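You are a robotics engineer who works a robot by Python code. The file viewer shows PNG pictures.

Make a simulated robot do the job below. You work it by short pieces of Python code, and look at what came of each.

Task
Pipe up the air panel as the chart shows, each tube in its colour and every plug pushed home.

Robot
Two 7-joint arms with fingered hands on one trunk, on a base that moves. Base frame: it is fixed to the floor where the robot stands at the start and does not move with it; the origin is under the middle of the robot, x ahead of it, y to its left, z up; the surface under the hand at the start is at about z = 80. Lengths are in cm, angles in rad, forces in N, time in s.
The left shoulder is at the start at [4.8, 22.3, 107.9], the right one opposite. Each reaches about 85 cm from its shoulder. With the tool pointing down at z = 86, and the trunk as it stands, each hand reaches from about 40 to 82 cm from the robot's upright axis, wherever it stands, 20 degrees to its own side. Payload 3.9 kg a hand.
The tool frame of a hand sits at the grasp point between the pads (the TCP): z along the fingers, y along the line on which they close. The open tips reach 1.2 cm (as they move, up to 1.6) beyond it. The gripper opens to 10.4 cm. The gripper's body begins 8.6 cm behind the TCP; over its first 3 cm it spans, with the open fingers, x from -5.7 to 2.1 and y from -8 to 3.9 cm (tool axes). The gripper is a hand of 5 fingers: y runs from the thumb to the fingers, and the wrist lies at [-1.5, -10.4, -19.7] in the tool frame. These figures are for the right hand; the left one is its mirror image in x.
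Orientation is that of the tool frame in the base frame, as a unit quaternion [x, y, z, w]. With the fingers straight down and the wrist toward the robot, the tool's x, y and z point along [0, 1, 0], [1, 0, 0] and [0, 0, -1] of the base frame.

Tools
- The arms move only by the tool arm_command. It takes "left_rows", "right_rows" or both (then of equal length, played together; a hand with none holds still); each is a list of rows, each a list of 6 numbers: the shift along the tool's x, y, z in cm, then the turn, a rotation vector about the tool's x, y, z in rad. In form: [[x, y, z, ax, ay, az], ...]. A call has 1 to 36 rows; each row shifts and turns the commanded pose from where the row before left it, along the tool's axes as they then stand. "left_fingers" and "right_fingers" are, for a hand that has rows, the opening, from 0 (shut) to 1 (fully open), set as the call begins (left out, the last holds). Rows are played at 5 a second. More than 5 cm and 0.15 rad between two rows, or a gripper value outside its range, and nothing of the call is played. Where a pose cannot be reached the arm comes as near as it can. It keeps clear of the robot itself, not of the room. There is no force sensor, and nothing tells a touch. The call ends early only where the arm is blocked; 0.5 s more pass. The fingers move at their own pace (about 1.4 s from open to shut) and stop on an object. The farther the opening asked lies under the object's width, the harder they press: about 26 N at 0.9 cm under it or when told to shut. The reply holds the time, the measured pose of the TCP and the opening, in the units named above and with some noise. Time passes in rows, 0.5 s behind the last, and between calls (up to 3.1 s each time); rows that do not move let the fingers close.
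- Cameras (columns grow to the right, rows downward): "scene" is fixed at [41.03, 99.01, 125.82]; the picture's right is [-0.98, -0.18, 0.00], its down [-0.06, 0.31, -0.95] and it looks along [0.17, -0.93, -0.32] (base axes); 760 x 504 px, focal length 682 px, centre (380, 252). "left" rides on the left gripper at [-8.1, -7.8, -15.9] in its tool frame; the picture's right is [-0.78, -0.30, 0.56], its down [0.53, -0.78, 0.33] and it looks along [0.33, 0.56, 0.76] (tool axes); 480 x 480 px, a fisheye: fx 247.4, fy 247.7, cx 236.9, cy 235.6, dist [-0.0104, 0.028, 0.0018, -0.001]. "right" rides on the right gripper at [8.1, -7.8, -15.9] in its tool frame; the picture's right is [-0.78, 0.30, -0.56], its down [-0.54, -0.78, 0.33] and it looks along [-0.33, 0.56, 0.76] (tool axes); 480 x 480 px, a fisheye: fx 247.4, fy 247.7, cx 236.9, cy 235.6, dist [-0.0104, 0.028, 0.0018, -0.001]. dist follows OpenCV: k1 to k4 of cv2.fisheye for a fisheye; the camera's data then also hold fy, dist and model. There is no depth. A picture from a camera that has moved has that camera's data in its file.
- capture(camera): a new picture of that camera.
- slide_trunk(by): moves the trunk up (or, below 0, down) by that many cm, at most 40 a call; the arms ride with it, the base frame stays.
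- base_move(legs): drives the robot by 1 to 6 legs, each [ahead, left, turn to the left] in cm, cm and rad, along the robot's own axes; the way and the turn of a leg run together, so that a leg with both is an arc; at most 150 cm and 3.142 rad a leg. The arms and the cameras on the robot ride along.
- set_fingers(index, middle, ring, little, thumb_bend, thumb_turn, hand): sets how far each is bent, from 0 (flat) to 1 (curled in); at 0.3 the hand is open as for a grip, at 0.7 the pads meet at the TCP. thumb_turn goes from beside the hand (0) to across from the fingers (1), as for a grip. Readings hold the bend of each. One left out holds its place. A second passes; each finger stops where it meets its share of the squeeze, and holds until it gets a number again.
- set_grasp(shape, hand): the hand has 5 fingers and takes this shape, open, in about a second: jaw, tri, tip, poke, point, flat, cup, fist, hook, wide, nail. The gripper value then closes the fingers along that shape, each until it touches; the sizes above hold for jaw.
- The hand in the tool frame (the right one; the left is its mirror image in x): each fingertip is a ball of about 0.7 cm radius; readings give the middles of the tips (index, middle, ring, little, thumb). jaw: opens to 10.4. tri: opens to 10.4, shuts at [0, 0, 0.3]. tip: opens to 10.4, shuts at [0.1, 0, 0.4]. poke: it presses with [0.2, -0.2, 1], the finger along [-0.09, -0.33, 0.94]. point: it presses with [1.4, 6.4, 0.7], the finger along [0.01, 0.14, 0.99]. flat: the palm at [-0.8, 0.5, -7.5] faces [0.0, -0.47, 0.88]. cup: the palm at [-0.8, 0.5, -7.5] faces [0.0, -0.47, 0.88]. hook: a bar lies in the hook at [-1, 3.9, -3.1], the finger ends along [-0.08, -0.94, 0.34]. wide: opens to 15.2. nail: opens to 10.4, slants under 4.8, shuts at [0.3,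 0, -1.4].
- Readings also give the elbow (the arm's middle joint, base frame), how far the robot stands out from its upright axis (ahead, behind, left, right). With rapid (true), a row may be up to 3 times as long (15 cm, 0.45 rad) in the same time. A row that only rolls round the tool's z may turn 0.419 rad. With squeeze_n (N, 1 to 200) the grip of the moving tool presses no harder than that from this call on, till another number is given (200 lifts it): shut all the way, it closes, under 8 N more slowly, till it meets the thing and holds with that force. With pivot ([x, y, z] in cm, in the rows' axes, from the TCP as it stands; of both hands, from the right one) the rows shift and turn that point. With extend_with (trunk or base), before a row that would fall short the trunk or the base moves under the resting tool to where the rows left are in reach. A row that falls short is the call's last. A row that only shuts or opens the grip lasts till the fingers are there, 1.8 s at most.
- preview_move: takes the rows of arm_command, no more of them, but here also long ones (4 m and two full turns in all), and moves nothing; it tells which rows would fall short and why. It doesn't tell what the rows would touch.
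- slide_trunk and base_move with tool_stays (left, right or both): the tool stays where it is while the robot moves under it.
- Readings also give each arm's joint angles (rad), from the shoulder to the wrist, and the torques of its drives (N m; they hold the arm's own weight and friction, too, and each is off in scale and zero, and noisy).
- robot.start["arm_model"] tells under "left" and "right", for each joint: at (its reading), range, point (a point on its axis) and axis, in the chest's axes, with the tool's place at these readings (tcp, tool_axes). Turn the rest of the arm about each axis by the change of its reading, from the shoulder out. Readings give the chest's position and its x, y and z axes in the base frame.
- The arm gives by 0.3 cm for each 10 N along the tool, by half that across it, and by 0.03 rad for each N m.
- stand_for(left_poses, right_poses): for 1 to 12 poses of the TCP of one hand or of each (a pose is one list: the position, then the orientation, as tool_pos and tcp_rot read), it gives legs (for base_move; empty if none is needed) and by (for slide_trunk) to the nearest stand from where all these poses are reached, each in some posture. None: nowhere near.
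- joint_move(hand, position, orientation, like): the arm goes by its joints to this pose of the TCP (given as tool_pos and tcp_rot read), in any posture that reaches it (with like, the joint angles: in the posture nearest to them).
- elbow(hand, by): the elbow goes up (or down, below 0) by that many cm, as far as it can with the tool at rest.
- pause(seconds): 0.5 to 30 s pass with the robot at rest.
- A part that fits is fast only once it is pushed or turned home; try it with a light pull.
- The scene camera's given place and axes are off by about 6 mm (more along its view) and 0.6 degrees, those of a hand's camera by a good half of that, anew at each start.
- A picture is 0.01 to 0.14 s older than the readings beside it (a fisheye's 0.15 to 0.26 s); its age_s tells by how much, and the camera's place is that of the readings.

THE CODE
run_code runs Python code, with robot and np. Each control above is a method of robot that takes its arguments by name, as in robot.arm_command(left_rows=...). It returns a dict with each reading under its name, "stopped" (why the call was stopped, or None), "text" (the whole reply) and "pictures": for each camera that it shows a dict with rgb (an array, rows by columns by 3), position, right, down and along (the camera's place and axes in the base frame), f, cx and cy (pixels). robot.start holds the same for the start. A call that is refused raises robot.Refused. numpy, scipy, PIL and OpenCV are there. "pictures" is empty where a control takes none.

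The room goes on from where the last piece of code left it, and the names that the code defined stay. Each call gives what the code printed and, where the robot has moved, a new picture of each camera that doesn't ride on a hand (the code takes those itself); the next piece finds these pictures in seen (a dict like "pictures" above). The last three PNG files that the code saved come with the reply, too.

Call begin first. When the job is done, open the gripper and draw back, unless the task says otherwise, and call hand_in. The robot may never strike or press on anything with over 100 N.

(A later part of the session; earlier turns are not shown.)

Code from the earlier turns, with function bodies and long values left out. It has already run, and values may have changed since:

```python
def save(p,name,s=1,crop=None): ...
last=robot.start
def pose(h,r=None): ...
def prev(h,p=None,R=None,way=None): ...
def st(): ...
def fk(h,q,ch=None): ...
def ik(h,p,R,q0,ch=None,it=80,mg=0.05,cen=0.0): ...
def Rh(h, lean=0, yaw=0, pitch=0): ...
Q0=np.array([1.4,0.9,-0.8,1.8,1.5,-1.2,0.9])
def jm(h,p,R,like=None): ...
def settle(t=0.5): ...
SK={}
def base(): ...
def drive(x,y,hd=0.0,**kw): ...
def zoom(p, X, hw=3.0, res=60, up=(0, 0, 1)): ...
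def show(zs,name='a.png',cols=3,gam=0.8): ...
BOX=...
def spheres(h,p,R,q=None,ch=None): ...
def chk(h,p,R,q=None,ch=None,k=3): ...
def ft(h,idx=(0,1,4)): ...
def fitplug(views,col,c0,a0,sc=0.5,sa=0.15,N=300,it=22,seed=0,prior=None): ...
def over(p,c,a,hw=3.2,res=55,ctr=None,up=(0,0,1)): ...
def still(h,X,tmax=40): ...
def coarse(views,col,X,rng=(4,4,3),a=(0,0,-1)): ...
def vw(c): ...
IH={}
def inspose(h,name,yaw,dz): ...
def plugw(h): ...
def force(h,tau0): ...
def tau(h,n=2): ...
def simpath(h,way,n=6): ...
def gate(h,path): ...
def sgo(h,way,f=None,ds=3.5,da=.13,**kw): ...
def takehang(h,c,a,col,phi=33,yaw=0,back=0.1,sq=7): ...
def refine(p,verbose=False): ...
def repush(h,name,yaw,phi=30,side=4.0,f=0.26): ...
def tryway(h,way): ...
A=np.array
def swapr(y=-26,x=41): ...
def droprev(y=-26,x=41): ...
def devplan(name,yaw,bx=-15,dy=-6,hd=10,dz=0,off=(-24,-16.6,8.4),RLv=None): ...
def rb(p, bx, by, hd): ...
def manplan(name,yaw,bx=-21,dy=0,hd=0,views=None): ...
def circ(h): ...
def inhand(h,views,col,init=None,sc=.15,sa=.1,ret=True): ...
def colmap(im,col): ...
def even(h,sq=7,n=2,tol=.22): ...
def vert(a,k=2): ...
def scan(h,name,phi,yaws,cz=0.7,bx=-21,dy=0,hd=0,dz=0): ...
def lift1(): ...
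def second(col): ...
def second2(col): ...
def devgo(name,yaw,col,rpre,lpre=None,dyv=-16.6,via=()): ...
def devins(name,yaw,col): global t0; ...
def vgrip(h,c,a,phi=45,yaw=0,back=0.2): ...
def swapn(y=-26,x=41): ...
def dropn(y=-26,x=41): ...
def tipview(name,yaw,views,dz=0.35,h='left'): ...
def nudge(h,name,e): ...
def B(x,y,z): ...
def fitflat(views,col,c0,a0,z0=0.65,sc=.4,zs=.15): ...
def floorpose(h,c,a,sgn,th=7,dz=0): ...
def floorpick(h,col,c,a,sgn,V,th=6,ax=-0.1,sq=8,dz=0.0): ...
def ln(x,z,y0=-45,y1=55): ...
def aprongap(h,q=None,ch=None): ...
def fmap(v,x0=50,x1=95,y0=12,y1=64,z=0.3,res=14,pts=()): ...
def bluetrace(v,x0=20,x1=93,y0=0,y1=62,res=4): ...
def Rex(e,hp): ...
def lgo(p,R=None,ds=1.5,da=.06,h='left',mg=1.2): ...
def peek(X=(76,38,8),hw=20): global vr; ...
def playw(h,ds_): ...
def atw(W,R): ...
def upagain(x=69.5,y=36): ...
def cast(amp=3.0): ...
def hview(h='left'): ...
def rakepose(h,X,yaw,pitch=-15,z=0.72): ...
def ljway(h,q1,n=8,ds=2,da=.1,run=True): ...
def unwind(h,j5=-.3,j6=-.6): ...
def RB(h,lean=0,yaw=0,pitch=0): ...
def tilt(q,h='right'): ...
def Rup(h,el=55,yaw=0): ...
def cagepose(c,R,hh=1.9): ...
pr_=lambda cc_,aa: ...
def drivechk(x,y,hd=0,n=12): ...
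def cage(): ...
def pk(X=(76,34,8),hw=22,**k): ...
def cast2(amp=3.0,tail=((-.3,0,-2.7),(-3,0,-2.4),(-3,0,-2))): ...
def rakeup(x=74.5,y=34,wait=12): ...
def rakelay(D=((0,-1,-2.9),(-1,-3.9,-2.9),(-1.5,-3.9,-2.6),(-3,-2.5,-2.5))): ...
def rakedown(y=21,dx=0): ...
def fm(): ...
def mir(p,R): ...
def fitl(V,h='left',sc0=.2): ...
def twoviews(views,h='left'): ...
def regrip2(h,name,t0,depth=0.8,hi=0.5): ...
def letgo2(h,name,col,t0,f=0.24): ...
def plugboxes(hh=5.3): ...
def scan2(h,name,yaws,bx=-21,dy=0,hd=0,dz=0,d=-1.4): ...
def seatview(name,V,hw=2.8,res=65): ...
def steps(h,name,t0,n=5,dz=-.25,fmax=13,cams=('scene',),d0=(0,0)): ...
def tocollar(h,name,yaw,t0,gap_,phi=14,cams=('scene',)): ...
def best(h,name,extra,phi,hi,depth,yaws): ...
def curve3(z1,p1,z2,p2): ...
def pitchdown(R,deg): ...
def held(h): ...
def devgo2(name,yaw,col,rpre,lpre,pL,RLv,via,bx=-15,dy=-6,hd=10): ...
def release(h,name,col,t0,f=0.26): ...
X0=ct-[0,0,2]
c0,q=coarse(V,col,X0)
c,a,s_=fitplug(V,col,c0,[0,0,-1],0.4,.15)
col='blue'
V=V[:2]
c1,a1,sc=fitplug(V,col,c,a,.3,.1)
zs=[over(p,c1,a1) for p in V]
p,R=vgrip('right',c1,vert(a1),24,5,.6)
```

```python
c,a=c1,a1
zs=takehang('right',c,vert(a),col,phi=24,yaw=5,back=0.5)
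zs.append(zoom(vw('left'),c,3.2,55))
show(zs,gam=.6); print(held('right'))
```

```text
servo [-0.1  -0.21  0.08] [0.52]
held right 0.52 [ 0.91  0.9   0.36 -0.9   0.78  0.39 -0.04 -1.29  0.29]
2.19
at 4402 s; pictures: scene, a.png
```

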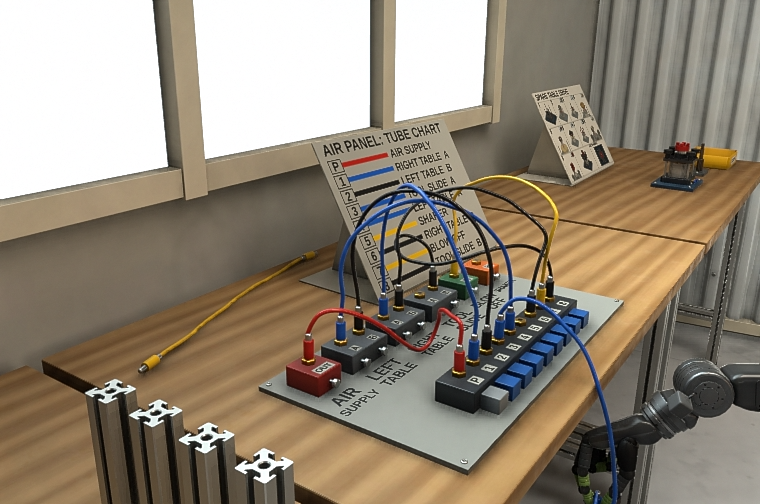

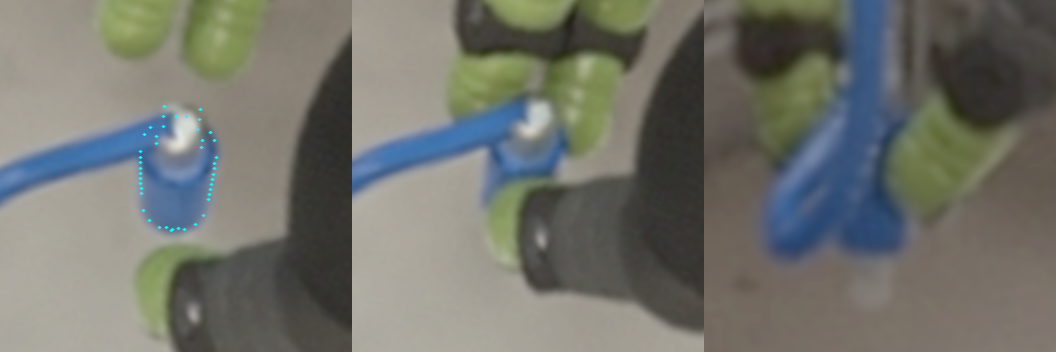

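```python
p,R=pose('right')
IH['right']=(R.T@(c-p),R.T@vert(a))
print(IH['right'])
sgo('left',(A([3,36,66.]),Rh('left',60,15,5)),ds=2)
sgo('right',(A([11,17,65.]),Rh('right',24,5)),ds=1.2); print(held('right'),ft('right'))
settle(); V=[vw('right'),vw('left')]
sgo('left',(A([12,29,63.]),Rh('left',70,-15,0)),ds=2); settle(); V.append(vw('left'))
V[0]['wt']=.25
zs=inhand('right',V,col,IH['right'])
show(zs,gam=.6); save(V[2],'b.png',1.5)
```

```text
(array([-0.26,  0.01,  0.95]), array([-0.41,  0.  ,  0.91]))
2.19 [ 0.91  0.9   0.36 -0.9   0.78  0.39 -0.04 -1.29  0.29]
right G [ 0.06 -0.03  0.35] 1.26 c [-0.05 -0.07  0.83] a [-0.27 -0.11  0.96] tip [-0.76 -0.36  3.37] phi 16 tilt -6 [0.19 0.39 0.53] rep 0.0
at 4408 s; pictures: scene, a.png, b.png
```

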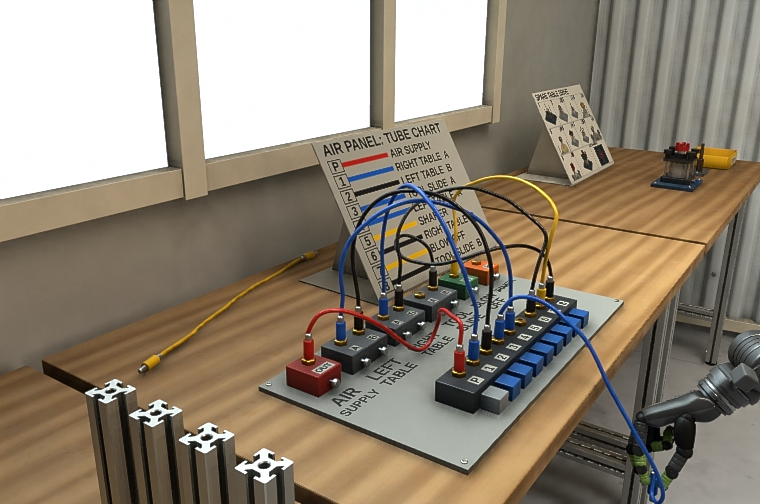

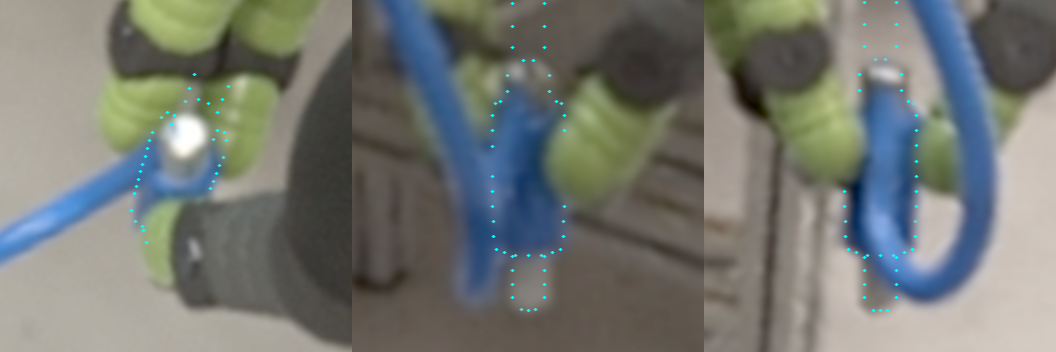

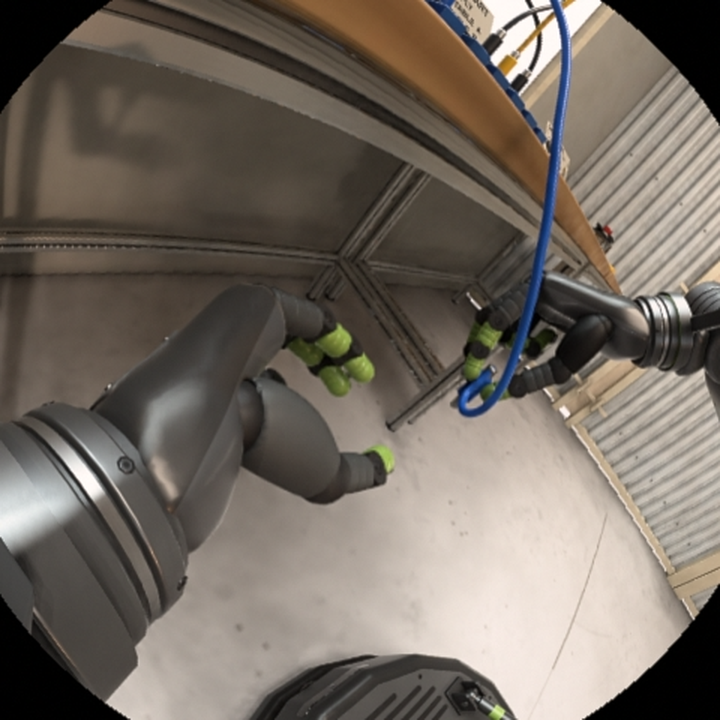

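```python
t,ax=plugw('right'); X=t-ax*3.5+A([0,1.5,0]); print(t,ax)
V=[vw('left')]
sgo('left',(A([3,24,62.]),Rh('left',70,35,0)),ds=2); settle(); V.append(vw('left')); V.append(vw('right')); V.append(vw('scene'))
show([zoom(v,X,6,35) for v in V],gam=.6,cols=2); save(V[1],'b.png',1.5)
```

```text
[10.84 17.45 61.46] [-0.11  0.14 -0.98]
at 4411 s; pictures: scene, a.png, b.png
```

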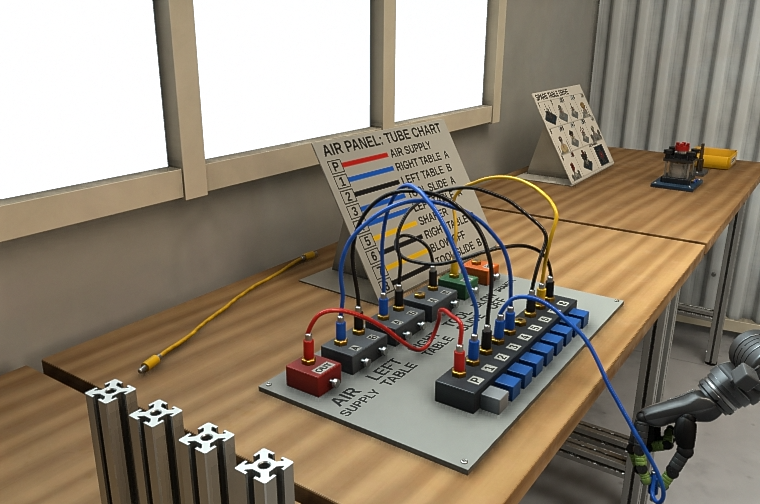

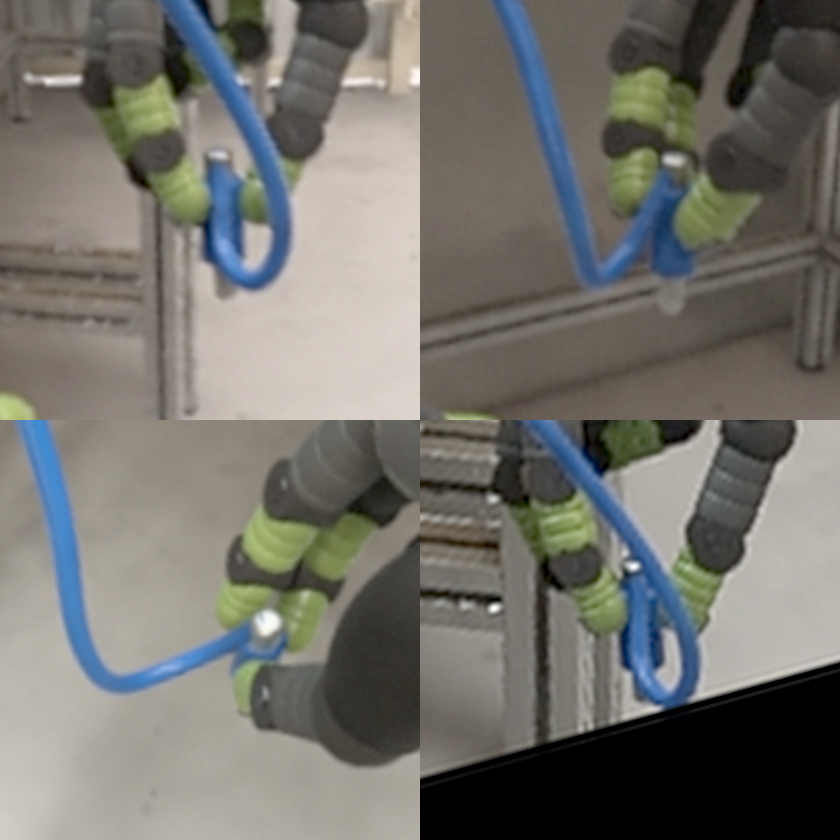

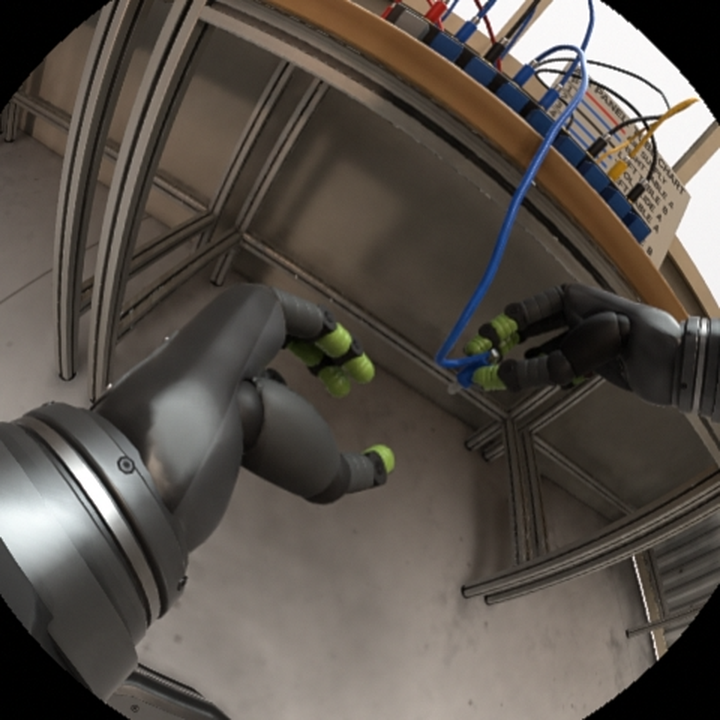

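```python
sgo('left',(A([0,29,58.]),Rh('left',70,30,0)),ds=2)
t0=tau('right'); zs=[]
for d in ([-1,0.5,-3.5],[-.7,.5,-2.5],[-.5,.5,-2]):
    p,R=pose('right'); sgo('right',(p+d,R),ds=1); settle(); t,ax=plugw('right'); print(t,force('right',t0).round(1),held('right'),np.linalg.norm(t-ax*4.7-SK['3']-[0,0,3.6]))
    zs.append(zoom(vw('left'),t-ax*5+A([0,1.5,0]),7,28))
show(zs,gam=.6)
```

```text
[ 9.67 18.01 57.98] [ 1.2  0.9 -0.8] 2.19 34.985024427712226
[ 9.02 18.64 55.43] [ 0.1 -1.2  1.4] 2.19 37.13870673335627
[ 8.66 19.12 53.54] [ 1.5 -0.1  0.5] 2.19 38.71001784539157
at 4418 s; pictures: scene, a.png
```

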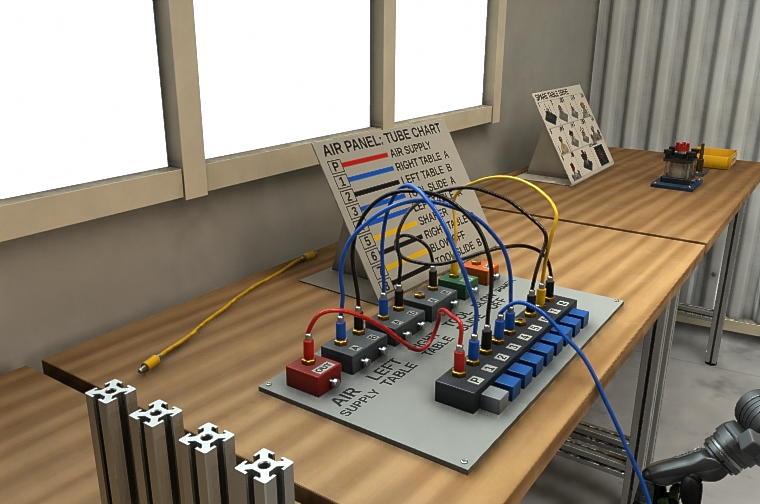

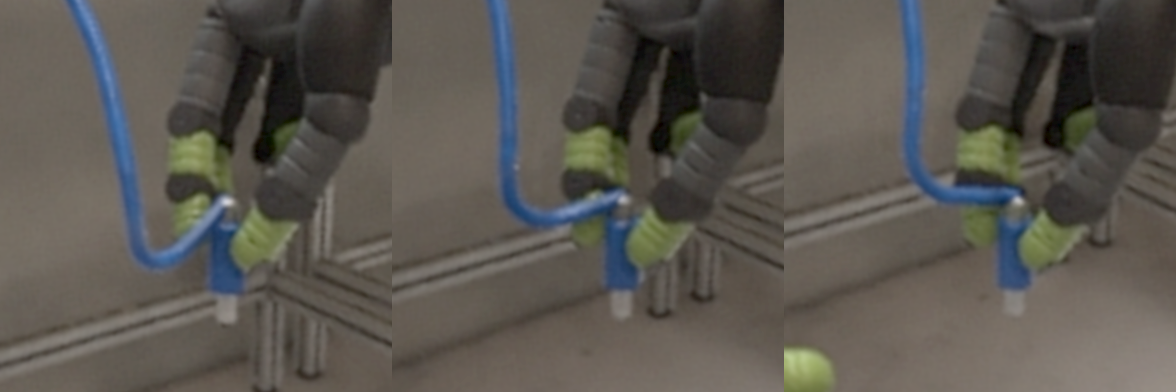

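```python
zs=[]
for d in ([-.7,.5,-1.6],[-.5,.5,-1.2],[-.5,.3,-1.0],[-.4,.3,-.8],[-.3,0,-.7],[-.3,0,-.6]):
    p,R=pose('right'); sgo('right',(p+d,R),ds=.6); settle(); t,ax=plugw('right'); F=force('right',t0); print(t,F.round(1),held('right'),np.linalg.norm(t-ax*4.7-SK['3']-[0,0,3.6]))
    zs.append(zoom(vw('left'),t-ax*5+A([0,1.5,0]),7,28))
    if F[2]>3: break
show(zs,gam=.6)
```

```text
[ 7.85 19.62 51.76] [ 0.5 -2.5  2.1] 2.19 40.47804637564768
[ 7.33 20.2  50.69] [ 3.8  0.1 -0.4] 2.19 41.54049000508939
[ 6.86 20.27 49.66] [ 3.6 -1.1  1.9] 2.19 42.61993969569307
[ 6.32 20.72 49.1 ] [5.  0.1 0.8] 2.1 43.329456657770905
[ 6.1  20.66 48.35] [ 5.  -1.   2.3] 2.08 44.062395396567766
[ 5.94 20.81 48.04] [ 4.3 -1.5  6.7] 2.23 44.36731572899897
at 4427 s; pictures: scene, a.png
```

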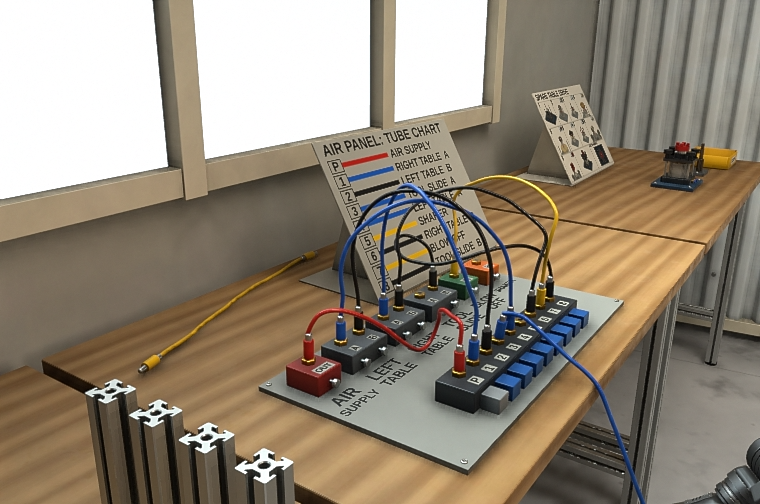

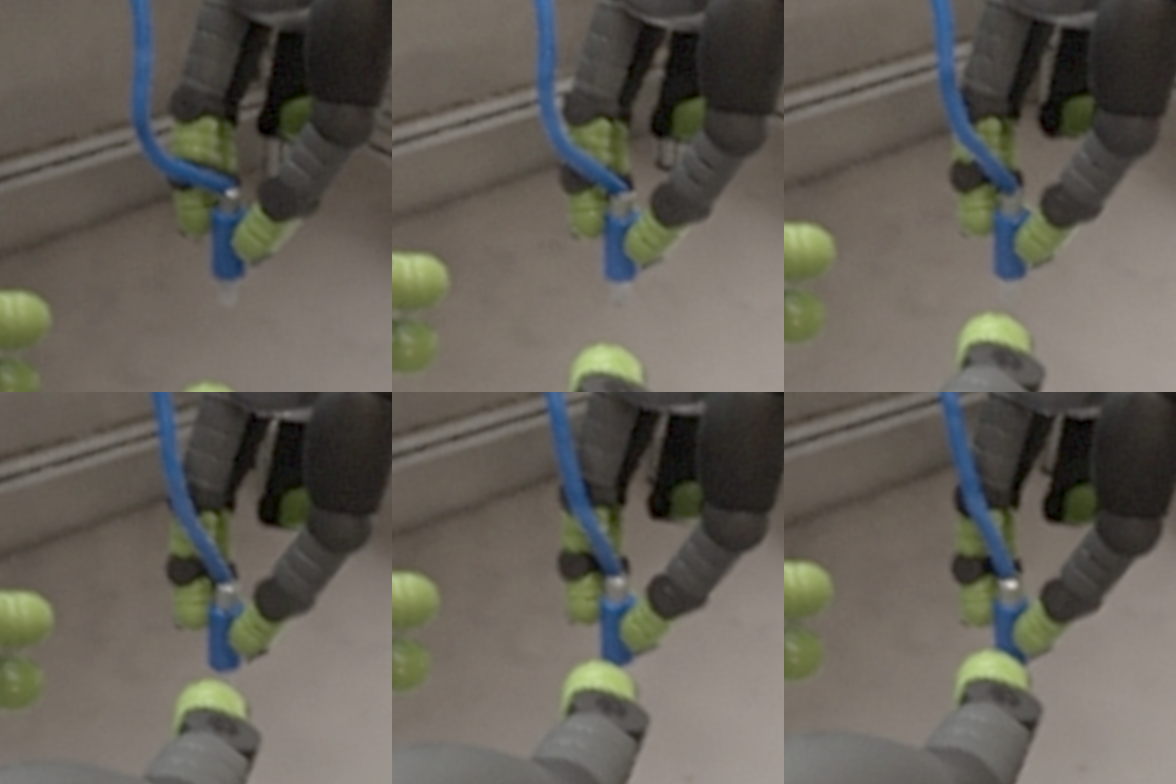

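```python
zs=[]
for d in ([1.5,-1,3.5],[1.5,-1,4],[0,-1,5]):
    p,R=pose('right'); sgo('right',(p+d,R),ds=1); settle(); t,ax=plugw('right'); F=force('right',t0); print(t,F.round(1),held('right'),ft('right'))
    zs.append(zoom(vw('left'),t-ax*5+A([0,1.5,0]),7,28))
vs=refine(vw('scene'))
zs+=[seatview(n,[vs],3.5,56)[0] for n in ('2','3','4')]
show(zs,gam=.6)
```

```text
off by 0.57 cm 0.006 rad
[ 7.18 19.53 51.08] [ 1.1 -1.3  1.9] 2.21 [ 0.85  0.85  0.36 -0.86  0.7   0.42 -0.09 -1.36  0.37]
[ 8.87 18.61 54.91] [ 1.1 -1.   0.6] 2.14 [ 0.85  0.85  0.36 -0.86  0.7   0.42  0.1  -1.29  0.36]
[ 8.7  17.59 60.04] [ 0.8  1.2 -0.4] 2.18 [ 0.85  0.85  0.36 -0.86  0.7   0.42  0.07 -1.33  0.24]
at 4433 s; pictures: scene, a.png
```

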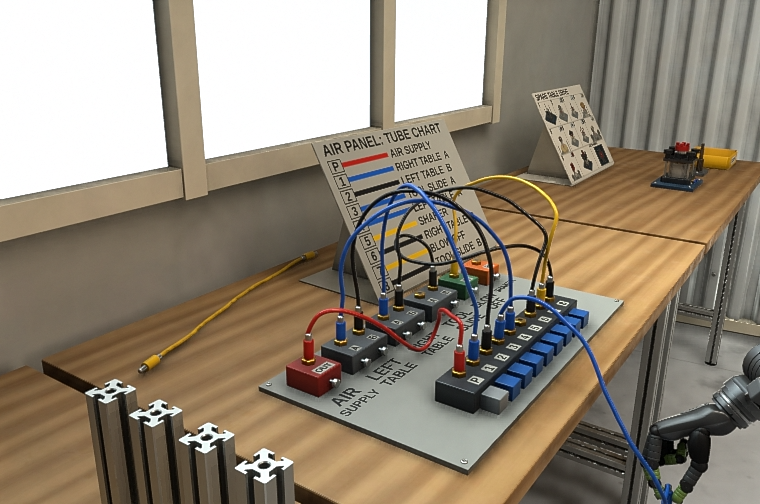

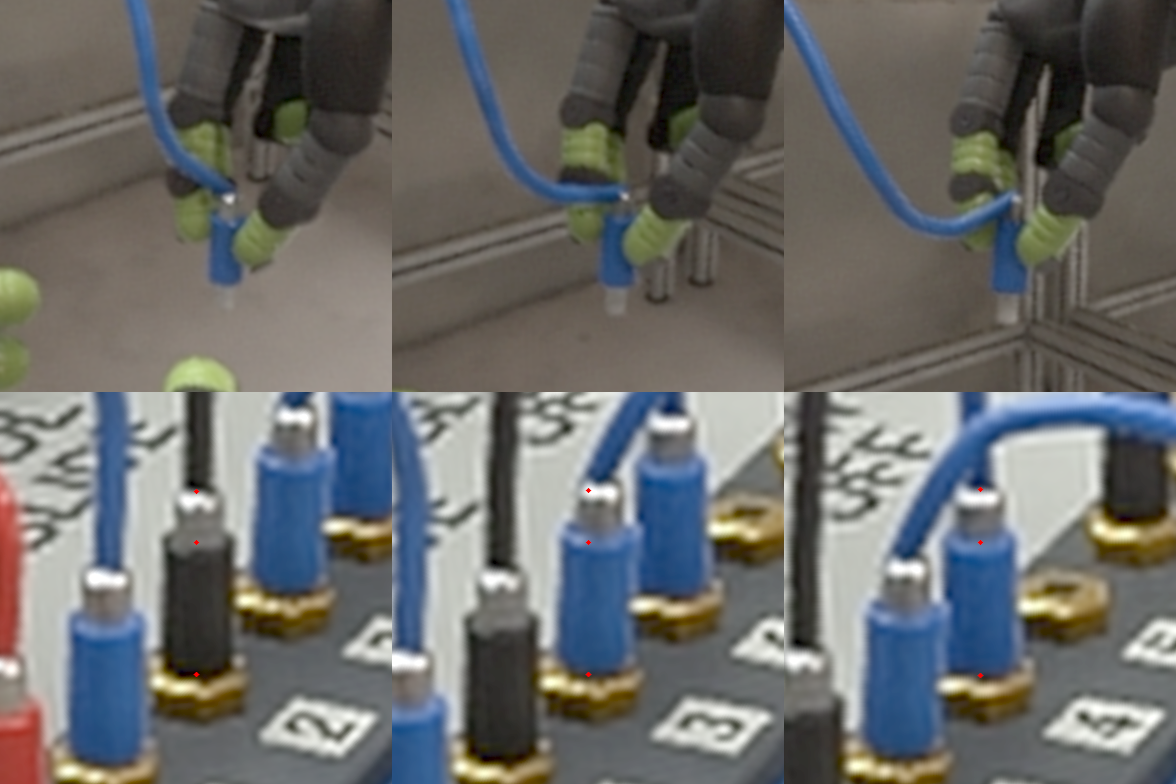

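```python
sgo('left',[(A([-2,42,66.]),Rh('left',55,15,0)),(A([0,50,85.]),Rh('left',55,10,5)),(A([4,52,102.]),Rh('left',65,5,5))],ds=3)
zs=[]
for p in ([3,15,72],[-2,13,84],[0,12,100]):
    sgo('right',(A(p,float),Rh('right',24,10)),ds=1.5); settle(); print(held('right'),ft('right'),np.array(last['right_joint angles']))
    zs.append(zoom(vw('left'),[15,20,88],26,8))
show(zs,gam=.6)
```

```text
2.18 [ 0.85  0.85  0.36 -0.86  0.7   0.42  0.07 -1.33  0.24] [ 0.36  0.43 -0.59  2.    0.48 -1.18  0.71]
2.18 [ 0.85  0.85  0.36 -0.86  0.7   0.42  0.07 -1.33  0.24] [ 0.47  0.49 -0.48  2.36  0.62 -1.56  0.86]
2.18 [ 0.85  0.85  0.36 -0.86  0.7   0.42  0.07 -1.33  0.24] [ 1.12  0.62 -0.57  2.29  1.11 -1.72  1.17]
at 4447 s; pictures: scene, a.png
```

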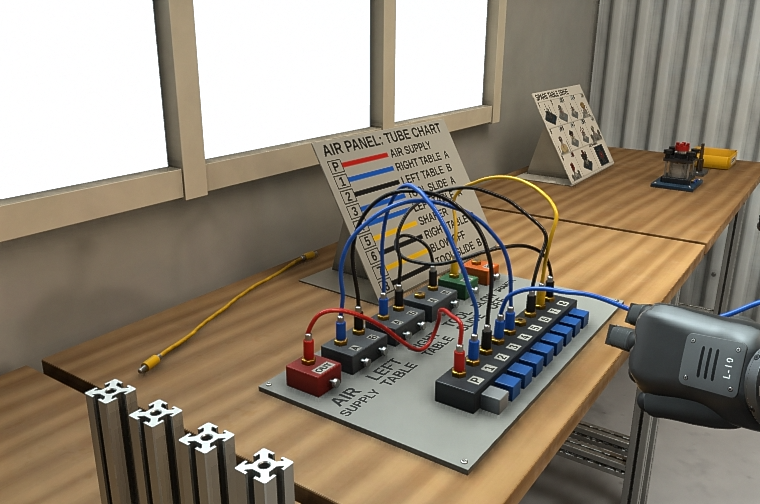

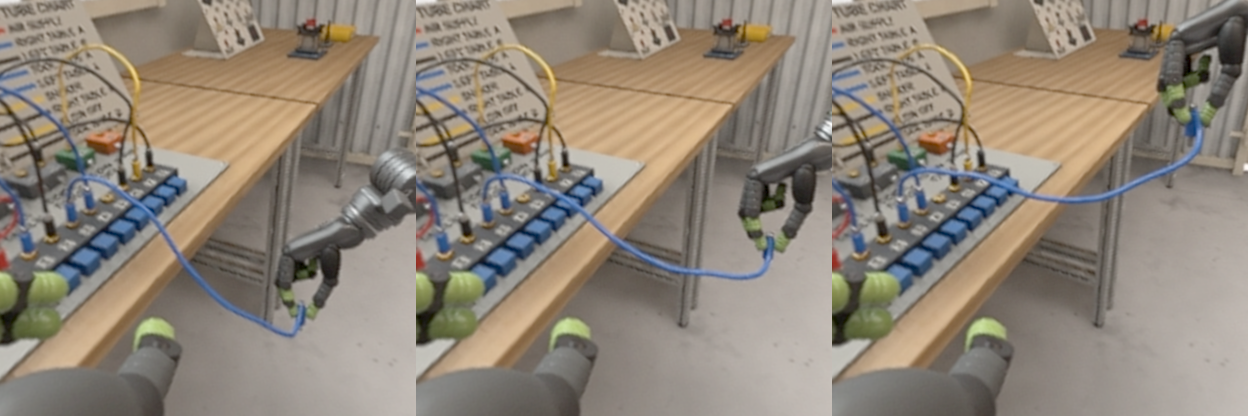

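```python
zs=[]
for p in ([6,13,112],[16,14,122],[28,15,127]):
    sgo('right',(A(p,float),Rh('right',24,10,5)),ds=1.5); settle(); t,ax=plugw('right'); print(held('right'),np.array(last['right_joint angles']),np.linalg.norm(t-ax*4.7-SK['3']-[0,0,3.6]))
    zs.append(zoom(vw('left'),[25,20,105],26,8))
show(zs,gam=.6)
```

```text
2.18 [ 1.53  0.56 -0.68  1.98  1.21 -1.72  1.15] 38.63503351273166
2.18 [ 1.81  0.35 -0.72  1.36  1.18 -1.68  0.85] 40.5277361328011
Traceback (most recent call last):
  File "code392", line 3, in <module>
    sgo('right',(A(p,float),Rh('right',24,10,5)),ds=1.5); settle(); t,ax=plugw('right'); print(held('right'),np.array(last['right_joint angles']),np.linalg.norm(t-ax*4.7-SK['3']-[0,0,3.6]))
    ~~~^^^^^^^^^^^^^^^^^^^^^^^^^^^^^^^^^^^^^^^^^^^^^^^^^
  File "code62", line 24, in sgo
    if w[0]<0 or gp[0]<1.5 or 'every' not in tx: raise RuntimeError('not moved: %s %s %s'%(w,gp,tx[:250]))
                                                 ^^^^^^^^^^^^^^^^^^^^^^^^^^^^^^^^^^^^^^^^^^^^^^^^^^^^^^^^^
RuntimeError: not moved: (33.6, 'table', 'elbow', [18.0, 14.1, 122.8]) (44.5, 'iDIP', 'tIP') right hand would fall short: row 1 (row 1: the arm is stretched; short by 1.5 cm and 0.0 rad; the last pose is in reach with the trunk moved by 10.0 cm; with extend_with the robot looks for a place from which the rows are in reach)
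right fingertips a
at 4454 s; pictures: scene
```

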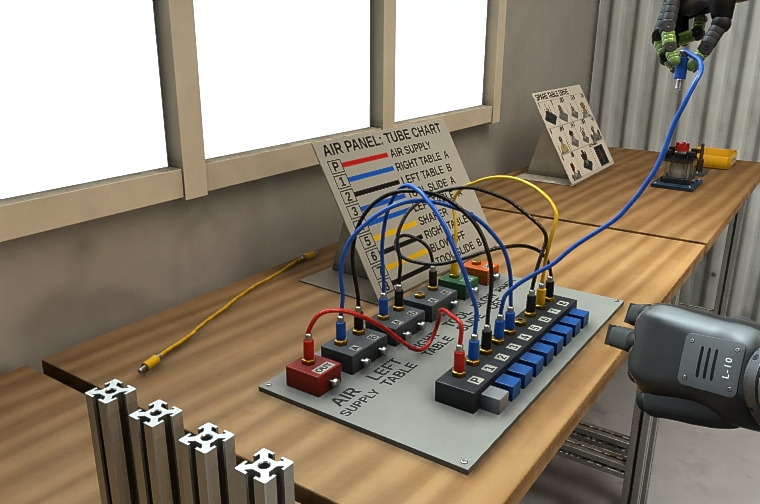

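```python
sgo('left',(A([-7,46,104.]),Rh('left',55,5,5)),ds=3)
print(drivechk(-28,16,5)[1])
r=drive(-28,16,5,tool_stays='right'); print(r.get('stopped'),base(),pose('right')[0],pose('left')[0],held('right'))
sgo('right',(A([29,16,126.]),Rh('right',24,15,5)),ds=1.5); settle(); t,ax=plugw('right'); print(held('right'),np.array(last['right_joint angles']),np.linalg.norm(t-ax*4.7-SK['3']-[0,0,3.6]))
zs=[zoom(vw('left'),[30,20,105],26,10)]
r=drive(-15,12.6,10,tool_stays='right'); print(r.get('stopped'),base(),pose('right')[0],pose('left')[0],held('right'),np.array(last['right_joint angles']))
zs.append(zoom(vw('left'),[30,20,105],26,10)); show(zs,gam=.6)
```

```text
(39.9, (28.5, 'posts', 'lMCP'), 'left', np.float64(1.0))
None [-28.51  16.38   0.09] [ 15.79  14.05 122.22] [  3.37  45.16 104.18] 2.18
2.18 [ 1.99  0.35 -0.87  1.22  1.32 -1.63  0.85] 40.322506886277615
None [-14.43  12.32   0.17] [ 28.88  16.14 125.85] [ 14.52  44.06 104.09] 2.18 [ 2.03  0.44 -0.82  1.72  1.42 -1.84  1.33]
at 4467 s; pictures: scene, a.png
```

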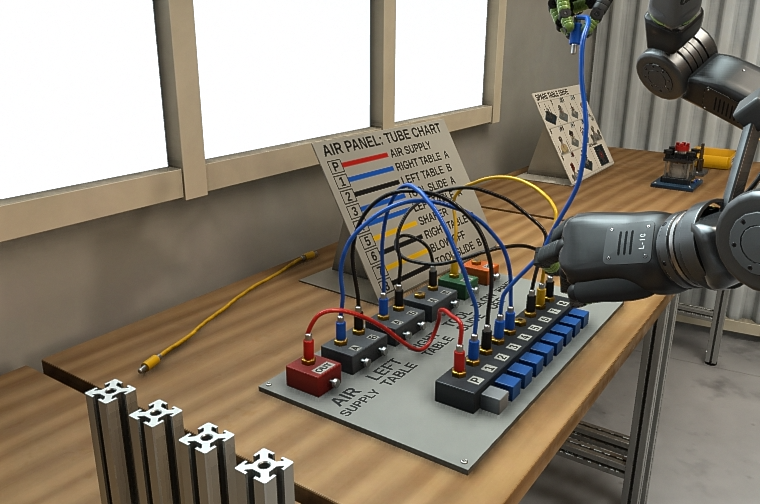

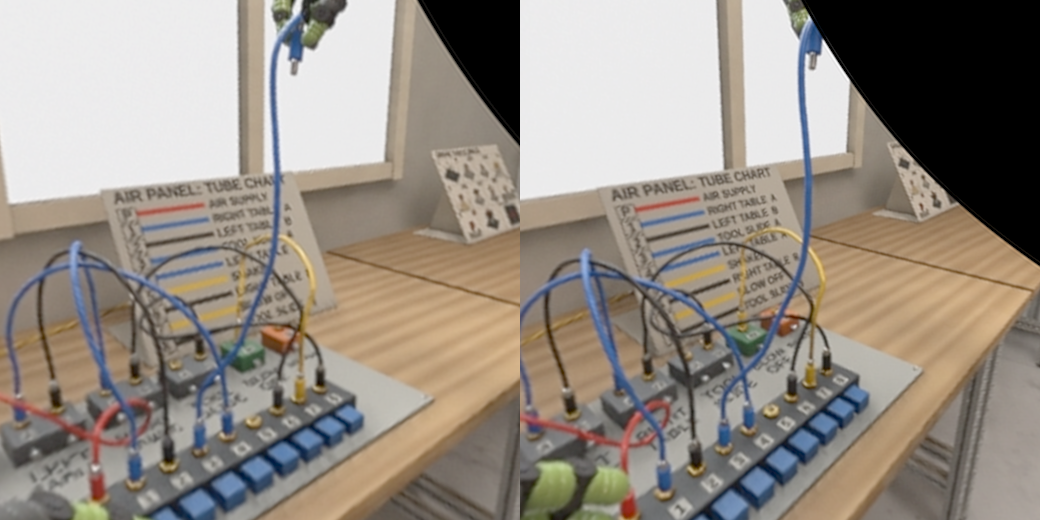

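```python
name='TA'; k=SK[name]
p,R=inspose('right',name,25,2); print(p,R)
sgo('right',(A([41,17,123.]),Rh('right',22,22,3)),ds=1.2); settle(); t,ax=plugw('right'); print(held('right'),np.array(last['right_joint angles']),np.linalg.norm(t-ax*4.7-SK['3']-[0,0,3.6]))
sgo('left',(A([16,22,101.]),Rh('left',65,15,10)),ds=2); settle()
V=[refine(vw(c_)) for c_ in ('right','left','scene')]
X=A([44,16,96.]); ZS=[zoom(V[0],X,18,25,up=(1,0,0)),zoom(V[1],X,18,25),zoom(V[2],X,18,25)]
for z,n in zip(ZS,'abc'): show([z],n+'.png',gam=.6)
```

```text
[50.27 18.43 90.1 ] [[-0.43  0.9  -0.02]
 [ 0.86  0.42  0.29]
 [ 0.27  0.11 -0.96]]
2.18 [ 1.98  0.4  -0.93  1.31  1.39 -1.62  0.86] 38.22801703544364
Traceback (most recent call last):
  File "code395", line 4, in <module>
    sgo('left',(A([16,22,101.]),Rh('left',65,15,10)),ds=2); settle()
    ~~~^^^^^^^^^^^^^^^^^^^^^^^^^^^^^^^^^^^^^^^^^^^^^^^^^^^
  File "code62", line 24, in sgo
    if w[0]<0 or gp[0]<1.5 or 'every' not in tx: raise RuntimeError('not moved: %s %s %s'%(w,gp,tx[:250]))
                                                 ^^^^^^^^^^^^^^^^^^^^^^^^^^^^^^^^^^^^^^^^^^^^^^^^^^^^^^^^^
RuntimeError: not moved: (17.3, 't2', 'lPIP', [16.0, 22.0, 101.0]) (28.4, 'tIP', 'upper') left hand would fall short: row 1 (row 1: joint 4 at its end (1 is at the shoulder); short by 20.4 cm and 0.175 rad; the last pose is in reach with the trunk moved by 15.0 cm; with extend_with the robot looks for a place from which the rows are in re
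at 4470 s; pictures: scene
```

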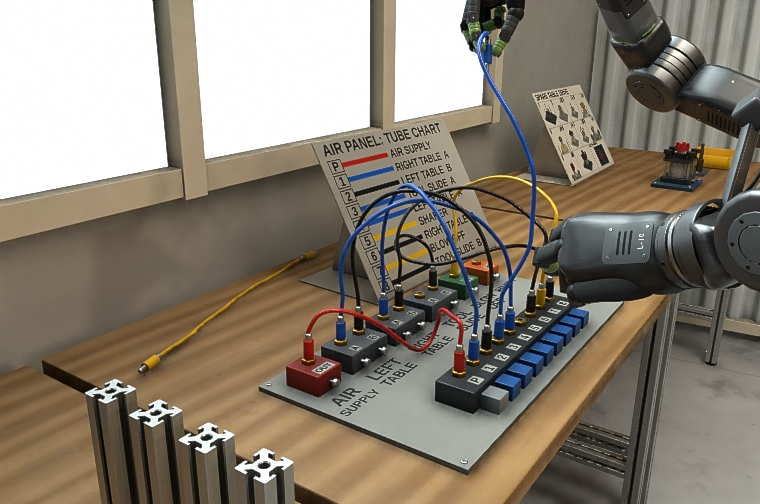

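```python
print(np.array(last['left_joint angles']),pose('left'))
VL=(k+[-25,-19,9],Rh('left',75,5,12))
for w in ([(A([19,36,98.]),Rh('left',60,-5,5)),(A([19,22,94.]),Rh('left',65,-10,5)),(A([21,8,93.]),Rh('left',70,-5,8)),VL],
          [(A([20,36,100.]),Rh('left',65,-15,5)),(A([20,22,97.]),Rh('left',70,-20,5)),(A([22,8,95.]),Rh('left',70,-10,8)),VL]):
    path=simpath('left',w); print(gate('left',path),prev('left',way=w)[:200])
    print([np.round(x[2],2) for x in path[::max(1,len(path)//4)]])
```

```text
[-0.52  1.1   1.13  2.46  1.77 -1.    1.03] (array([ 14.42,  44.  , 104.04]), array([[-0.15,  0.94,  0.31],
       [ 0.55,  0.34, -0.76],
       [-0.82,  0.05, -0.57]]))
(5.1, 'manif', 'lPIP', [25.2, -0.4, 93.6]) every row is in reach
left fingertips at the last pose, as now bent (base frame): [[25.0, -11.9, 94.4], [25.3, -11.4, 92.8], [22.9, -5.0, 92.6], [23.0, -4.1, 91.6], [20.1, -10.9, 93.4]]
[array([-0.52,  1.14,  1.03,  2.46,  1.77, -0.92,  0.99]), array([-0.51,  1.65,  0.46,  2.35,  2.28, -0.3 ,  0.37]), array([-1.1 ,  2.2 ,  0.8 ,  2.43,  2.51,  0.36,  0.22]), array([-1.1 ,  2.52,  0.91,  2.43,  2.81,  0.69,  0.21])]
(5.1, 'manif', 'lPIP', [25.2, -0.4, 93.6]) every row is in reach
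left fingertips at the last pose, as now bent (base frame): [[25.0, -11.9, 94.4], [25.3, -11.4, 92.8], [22.9, -5.0, 92.6], [23.0, -4.1, 91.6], [20.1, -10.9, 93.4]]
[array([-0.51,  1.16,  1.02,  2.43,  1.82, -0.91,  0.95]), array([-0.88,  1.75,  0.85,  2.17,  2.81, -0.5 , -0.1 ]), array([-1.1 ,  2.19,  0.88,  2.29,  1.46,  0.17,  1.33]), array([-1.1 ,  2.52,  0.96,  2.39,  2.81,  0.59,  0.21])]
at 4470 s; pictures: scene
```

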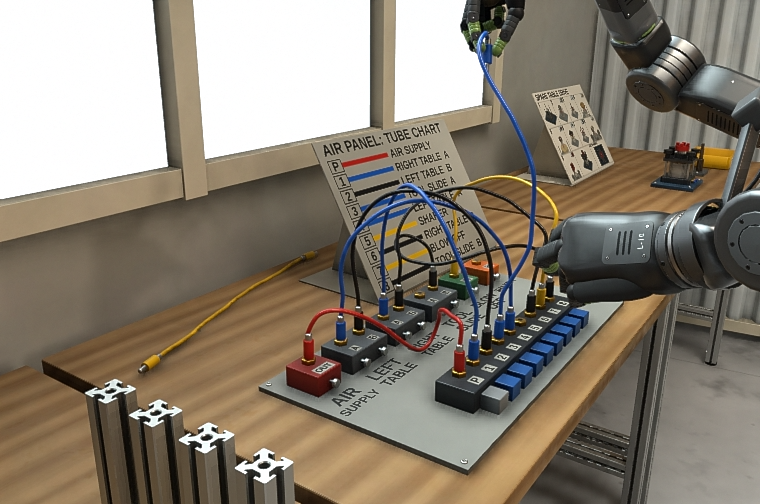

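```python
print(Q0)
for pl in (VL,(A([22,5,94.]),Rh('left',60,5,12)),(A([20,8,94.]),Rh('left',45,10,12)),(A([22,22,94.]),Rh('left',45,0,10)),(A([20,36,98.]),Rh('left',45,0,10))):
    q,n=ik('left',*pl,Q0,cen=.4); print(pl[0],q,round(n,3),chk('left',*pl,q,k=3))
```

```text
[ 1.4  0.9 -0.8  1.8  1.5 -1.2  0.9]
[25.21 -0.41 93.63] [ 0.38 -0.04 -0.98  2.16 -0.17 -0.98  1.68] 0.0 [(5.4, 'manif', 'lPIP'), (5.4, 't8', 'lPIP'), (5.5, 'p8', 'lPIP')]
[22.  5. 94.] [ 0.5   0.05 -0.99  2.38 -0.08 -1.38  1.57] 0.0 [(8.8, 'manif', 'lPIP'), (8.8, 't7', 'rPIP'), (9.0, 'sol', 'lPIP')]
[20.  8. 94.] [ 0.64 -0.01 -1.07  2.46 -0.16 -1.8   1.5 ] 0.0 [(9.6, 'table', 'elbow'), (11.1, 't7', 'iDIP'), (11.2, 't8', 'iDIP')]
[22. 22. 94.] [ 1.1   0.91 -1.07  2.46  0.69 -1.01  1.7 ] 0.066 [(8.6, 't2', 'lPIP'), (8.6, 't3', 'rPIP'), (8.8, 't4', 'iDIP')]
[20. 36. 98.] [ 0.85  1.55 -0.69  2.46  1.36 -0.56  1.21] 0.005 [(12.7, 'tP', 'iDIP'), (13.0, 't1', 'iDIP'), (13.8, 'pP', 'iDIP')]
at 4470 s; pictures: none, as the robot has not moved
```

```python
sgo('right',(A([29,16,125.]),Rh('right',24,15,5)),ds=1.2); print(held('right'))
r=drive(-29,16,5,tool_stays='right'); print(r.get('stopped'),base(),pose('right')[0],pose('left')[0],held('right'))
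sgo('left',(A([14,38,102.]),Rh('left',45,0,5)),ds=3); print(np.array(last['left_joint angles']))
pl=rb(VL[0]+[-1,1,2],-15,12.6,10); Rl=Rh('left',75,5-(10-np.degrees(base()[2])),12); q1,n=ik('left',pl,Rl,Q0,cen=.4); print(pl,q1,n)
w=[(A([16,22,99.]),Rh('left',50,0,8)),(pl,Rl)]
path=simpath('left',w); print(gate('left',path),prev('left',way=w)[:100]); print([np.round(x[2],2) for x in path[::max(1,len(path)//5)]])
```

```text
2.19
None [-28.8   15.84   0.09] [ 29.    16.13 125.16] [  2.68  44.9  104.  ] 2.0
[-0.59  1.83  0.76  2.2   1.68 -0.47  1.07]
[ 9.23  0.5  95.63] [ 0.39 -0.03 -0.97  2.2  -0.14 -1.02  1.68] 1.058963852592956e-09
(14.1, 'table', 'lPIP', [9.2, 0.5, 95.6]) left hand would fall short: row 2 (row 2: joint 1, 2, 7 at its end (1 is at the shoulder); short by 
[array([-0.61,  1.93,  0.74,  2.24,  1.45, -0.39,  1.36]), array([-0.8 ,  2.06,  0.9 ,  2.29,  0.93, -0.41,  1.95]), array([-1.03,  2.2 ,  1.1 ,  2.3 ,  0.65, -0.56,  2.26]), array([-1.1 ,  2.4 ,  1.09,  2.33,  0.3 , -0.7 ,  2.7 ]), array([-1.1 ,  2.52,  1.09,  2.37,  0.17, -0.78,  2.95]), array([-1.1 ,  2.52,  1.17,  2.39,  0.24, -0.74,  2.95])]
at 4480 s; pictures: scene
```

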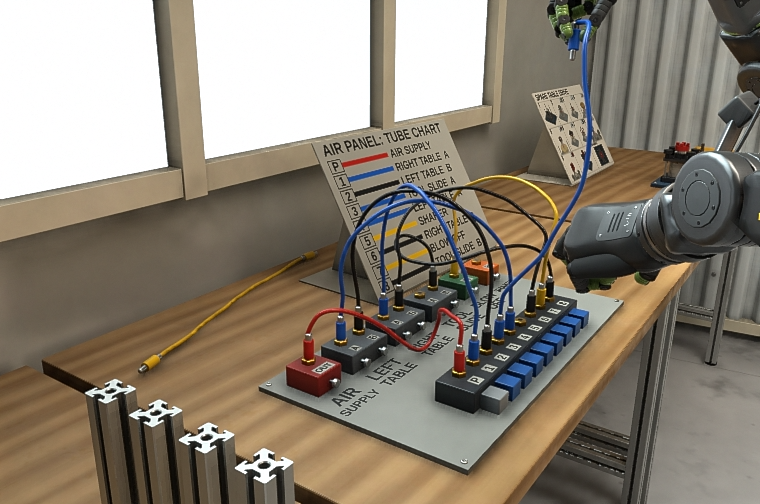

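```python
print(ft('right'),last['left_elbow'] if 'left_elbow' in last else [k_ for k_ in last.keys()])
q0=np.array(last['left_joint angles'])
for tp,tR in ((pl,Rl),(A([8,20,100.]),Rh('left',50,0,5)),(A([6,35,100.]),Rh('left',40,0,5)),(A([6,45,100.]),Rh('left',30,10,5))):
    q1,n=ik('left',tp,tR,Q0,cen=.4); P=[]; g=[]
    for t in np.linspace(0,1,9):
        q=q0+(q1-q0)*t; p,R=fk('left',q)[:2]; P.append(p.round()); C,r,N=spheres('left',p,R,q); g.append((chk('left',p,R,q,k=1)[0],round(float((C[:,0]+r).max()),1)))
    print(tp,q1,n); print(P); print(min(g),max(x[1] for x in g))
zs=[zoom(vw('right'),plugw('right')[0]+[0,0,3],3.5,50,up=pose('right')[1][:,1]),zoom(vw('scene'),plugw('right')[0]+[0,0,3],3.5,50)]; show(zs,gam=.6)
```

```text
[ 0.85  0.85  0.36 -0.93  0.71  0.45 -0.01 -1.15  0.34] [9.72, 73.06, 116.16]
[ 9.23  0.5  95.63] [ 0.39 -0.03 -0.97  2.2  -0.14 -1.02  1.68] 1.058963852592956e-09
[array([ 14.,  38., 102.]), array([14., 46., 97.]), array([13., 49., 90.]), array([12., 47., 84.]), array([12., 42., 79.]), array([13., 33., 78.]), array([13., 22., 80.]), array([13., 10., 86.]), array([ 9.,  1., 96.])]
((3.5, 'table', 'iPIP'), 16.4) 18.0
[  8.  20. 100.] [ 1.27  0.82 -1.06  2.46  0.84 -1.12  1.86] 0.05934479770874838
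[array([ 14.,  38., 102.]), array([ 13.,  42., 101.]), array([ 13.,  44., 100.]), array([12., 43., 98.]), array([12., 40., 97.]), array([12., 36., 97.]), array([12., 30., 98.]), array([11., 25., 99.]), array([ 10.,  20., 100.])]
((16.4, 'table', 'lPIP'), 16.0) 18.0
[  6.  35. 100.] [ 0.98  1.41 -0.64  2.46  1.4  -0.89  1.26] 0.05502233488859786
[array([ 14.,  38., 102.]), array([ 13.,  40., 102.]), array([ 12.,  41., 102.]), array([ 11.,  42., 101.]), array([ 10.,  42., 101.]), array([  9.,  41., 101.]), array([  9.,  39., 100.]), array([  8.,  38., 100.]), array([  7.,  36., 100.])]
((19.5, 'tP', 'iDIP'), 18.0) 18.0
[  6.  45. 100.] [ 1.06  1.75 -0.73  2.46  1.45 -0.82  1.18] 0.01036815695909243
[array([ 14.,  38., 102.]), array([ 13.,  40., 102.]), array([ 12.,  41., 102.]), array([ 11.,  42., 101.]), array([ 10.,  43., 101.]), array([  9.,  44., 101.]), array([  8.,  45., 101.]), array([  7.,  45., 100.]), array([  6.,  45., 100.])]
((19.5, 'tP', 'iDIP'), 18.0) 18.0
at 4480 s; pictures: a.png
```

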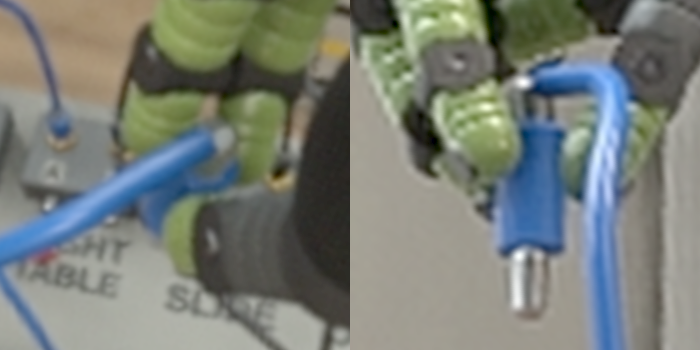

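```python
sgo('right',(A([30,17,122.]),Rh('right',24,15,5)),ds=.8); print(held('right'),ft('right'))
tp,tR=A([12,20,100.]),Rh('left',50,0,5); q1,n=ik('left',tp,tR,Q0,cen=.4); print(q1,n)
r=jm('left',tp,tR,q1); print(r.get('stopped'),np.array(last['left_joint angles']),pose('left')[0],held('right'),pose('right')[0])
```

```text
2.0 [ 0.85  0.85  0.36 -0.93  0.71  0.45 -0.01 -1.15  0.34]
[ 1.1   0.72 -0.87  2.4   0.81 -1.2   1.71] 3.3359673096172737e-09
None [ 1.31  0.84 -1.11  2.4   0.82 -1.05  1.85] [12.14 19.84 99.93] 2.0 [ 29.93  16.88 122.05]
at 4487 s; pictures: scene
```

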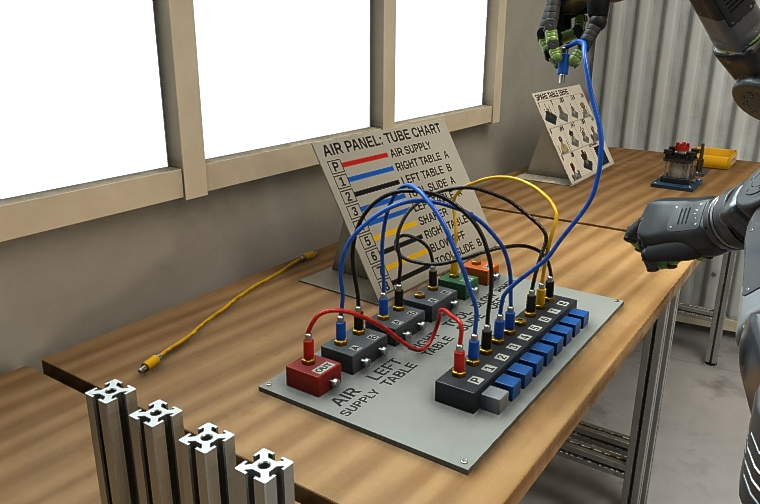

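```python
pl=rb(VL[0]+[-3,-2,2],-15,12.6,10); Rl=Rh('left',75,5-(10-np.degrees(base()[2])),12)
sgo('left',(pl,Rl),ds=2.5); print(np.array(last['left_joint angles']))
sgo('right',(A([34,17,122.]),Rh('right',24,18,5)),ds=1); print(held('right'))
r=drive(-15,12.6,10,tool_stays='right'); print(r.get('stopped'),base(),pose('right')[0],pose('left')[0],held('right'),np.array(last['right_joint angles']))
sgo('right',(A([43,17,120.]),Rh('right',22,22,3)),ds=1); settle(); print(held('right'),ft('right'))
V=[refine(vw(c_)) for c_ in ('right','left','scene')]
X=A([44,16,96.]); ZS=[zoom(V[0],X,18,25,up=(1,0,0)),zoom(V[1],X,18,25),zoom(V[2],X,18,25)]
for z,n in zip(ZS,'abc'): show([z],n+'.png',gam=.6)
```

```text
[ 0.87  0.11 -1.4   2.2  -0.27 -1.21  2.34]
2.13
None [-15.26  12.95   0.18] [ 34.07  17.17 121.97] [22.09 -2.06 95.75] 2.21 [ 1.91  0.48 -0.89  1.68  1.35 -1.67  1.18]
2.18 [ 0.93  0.91  0.37 -0.85  0.66  0.42 -0.01 -1.27  0.24]
at 4500 s; pictures: scene, a.png, b.png, c.png
```

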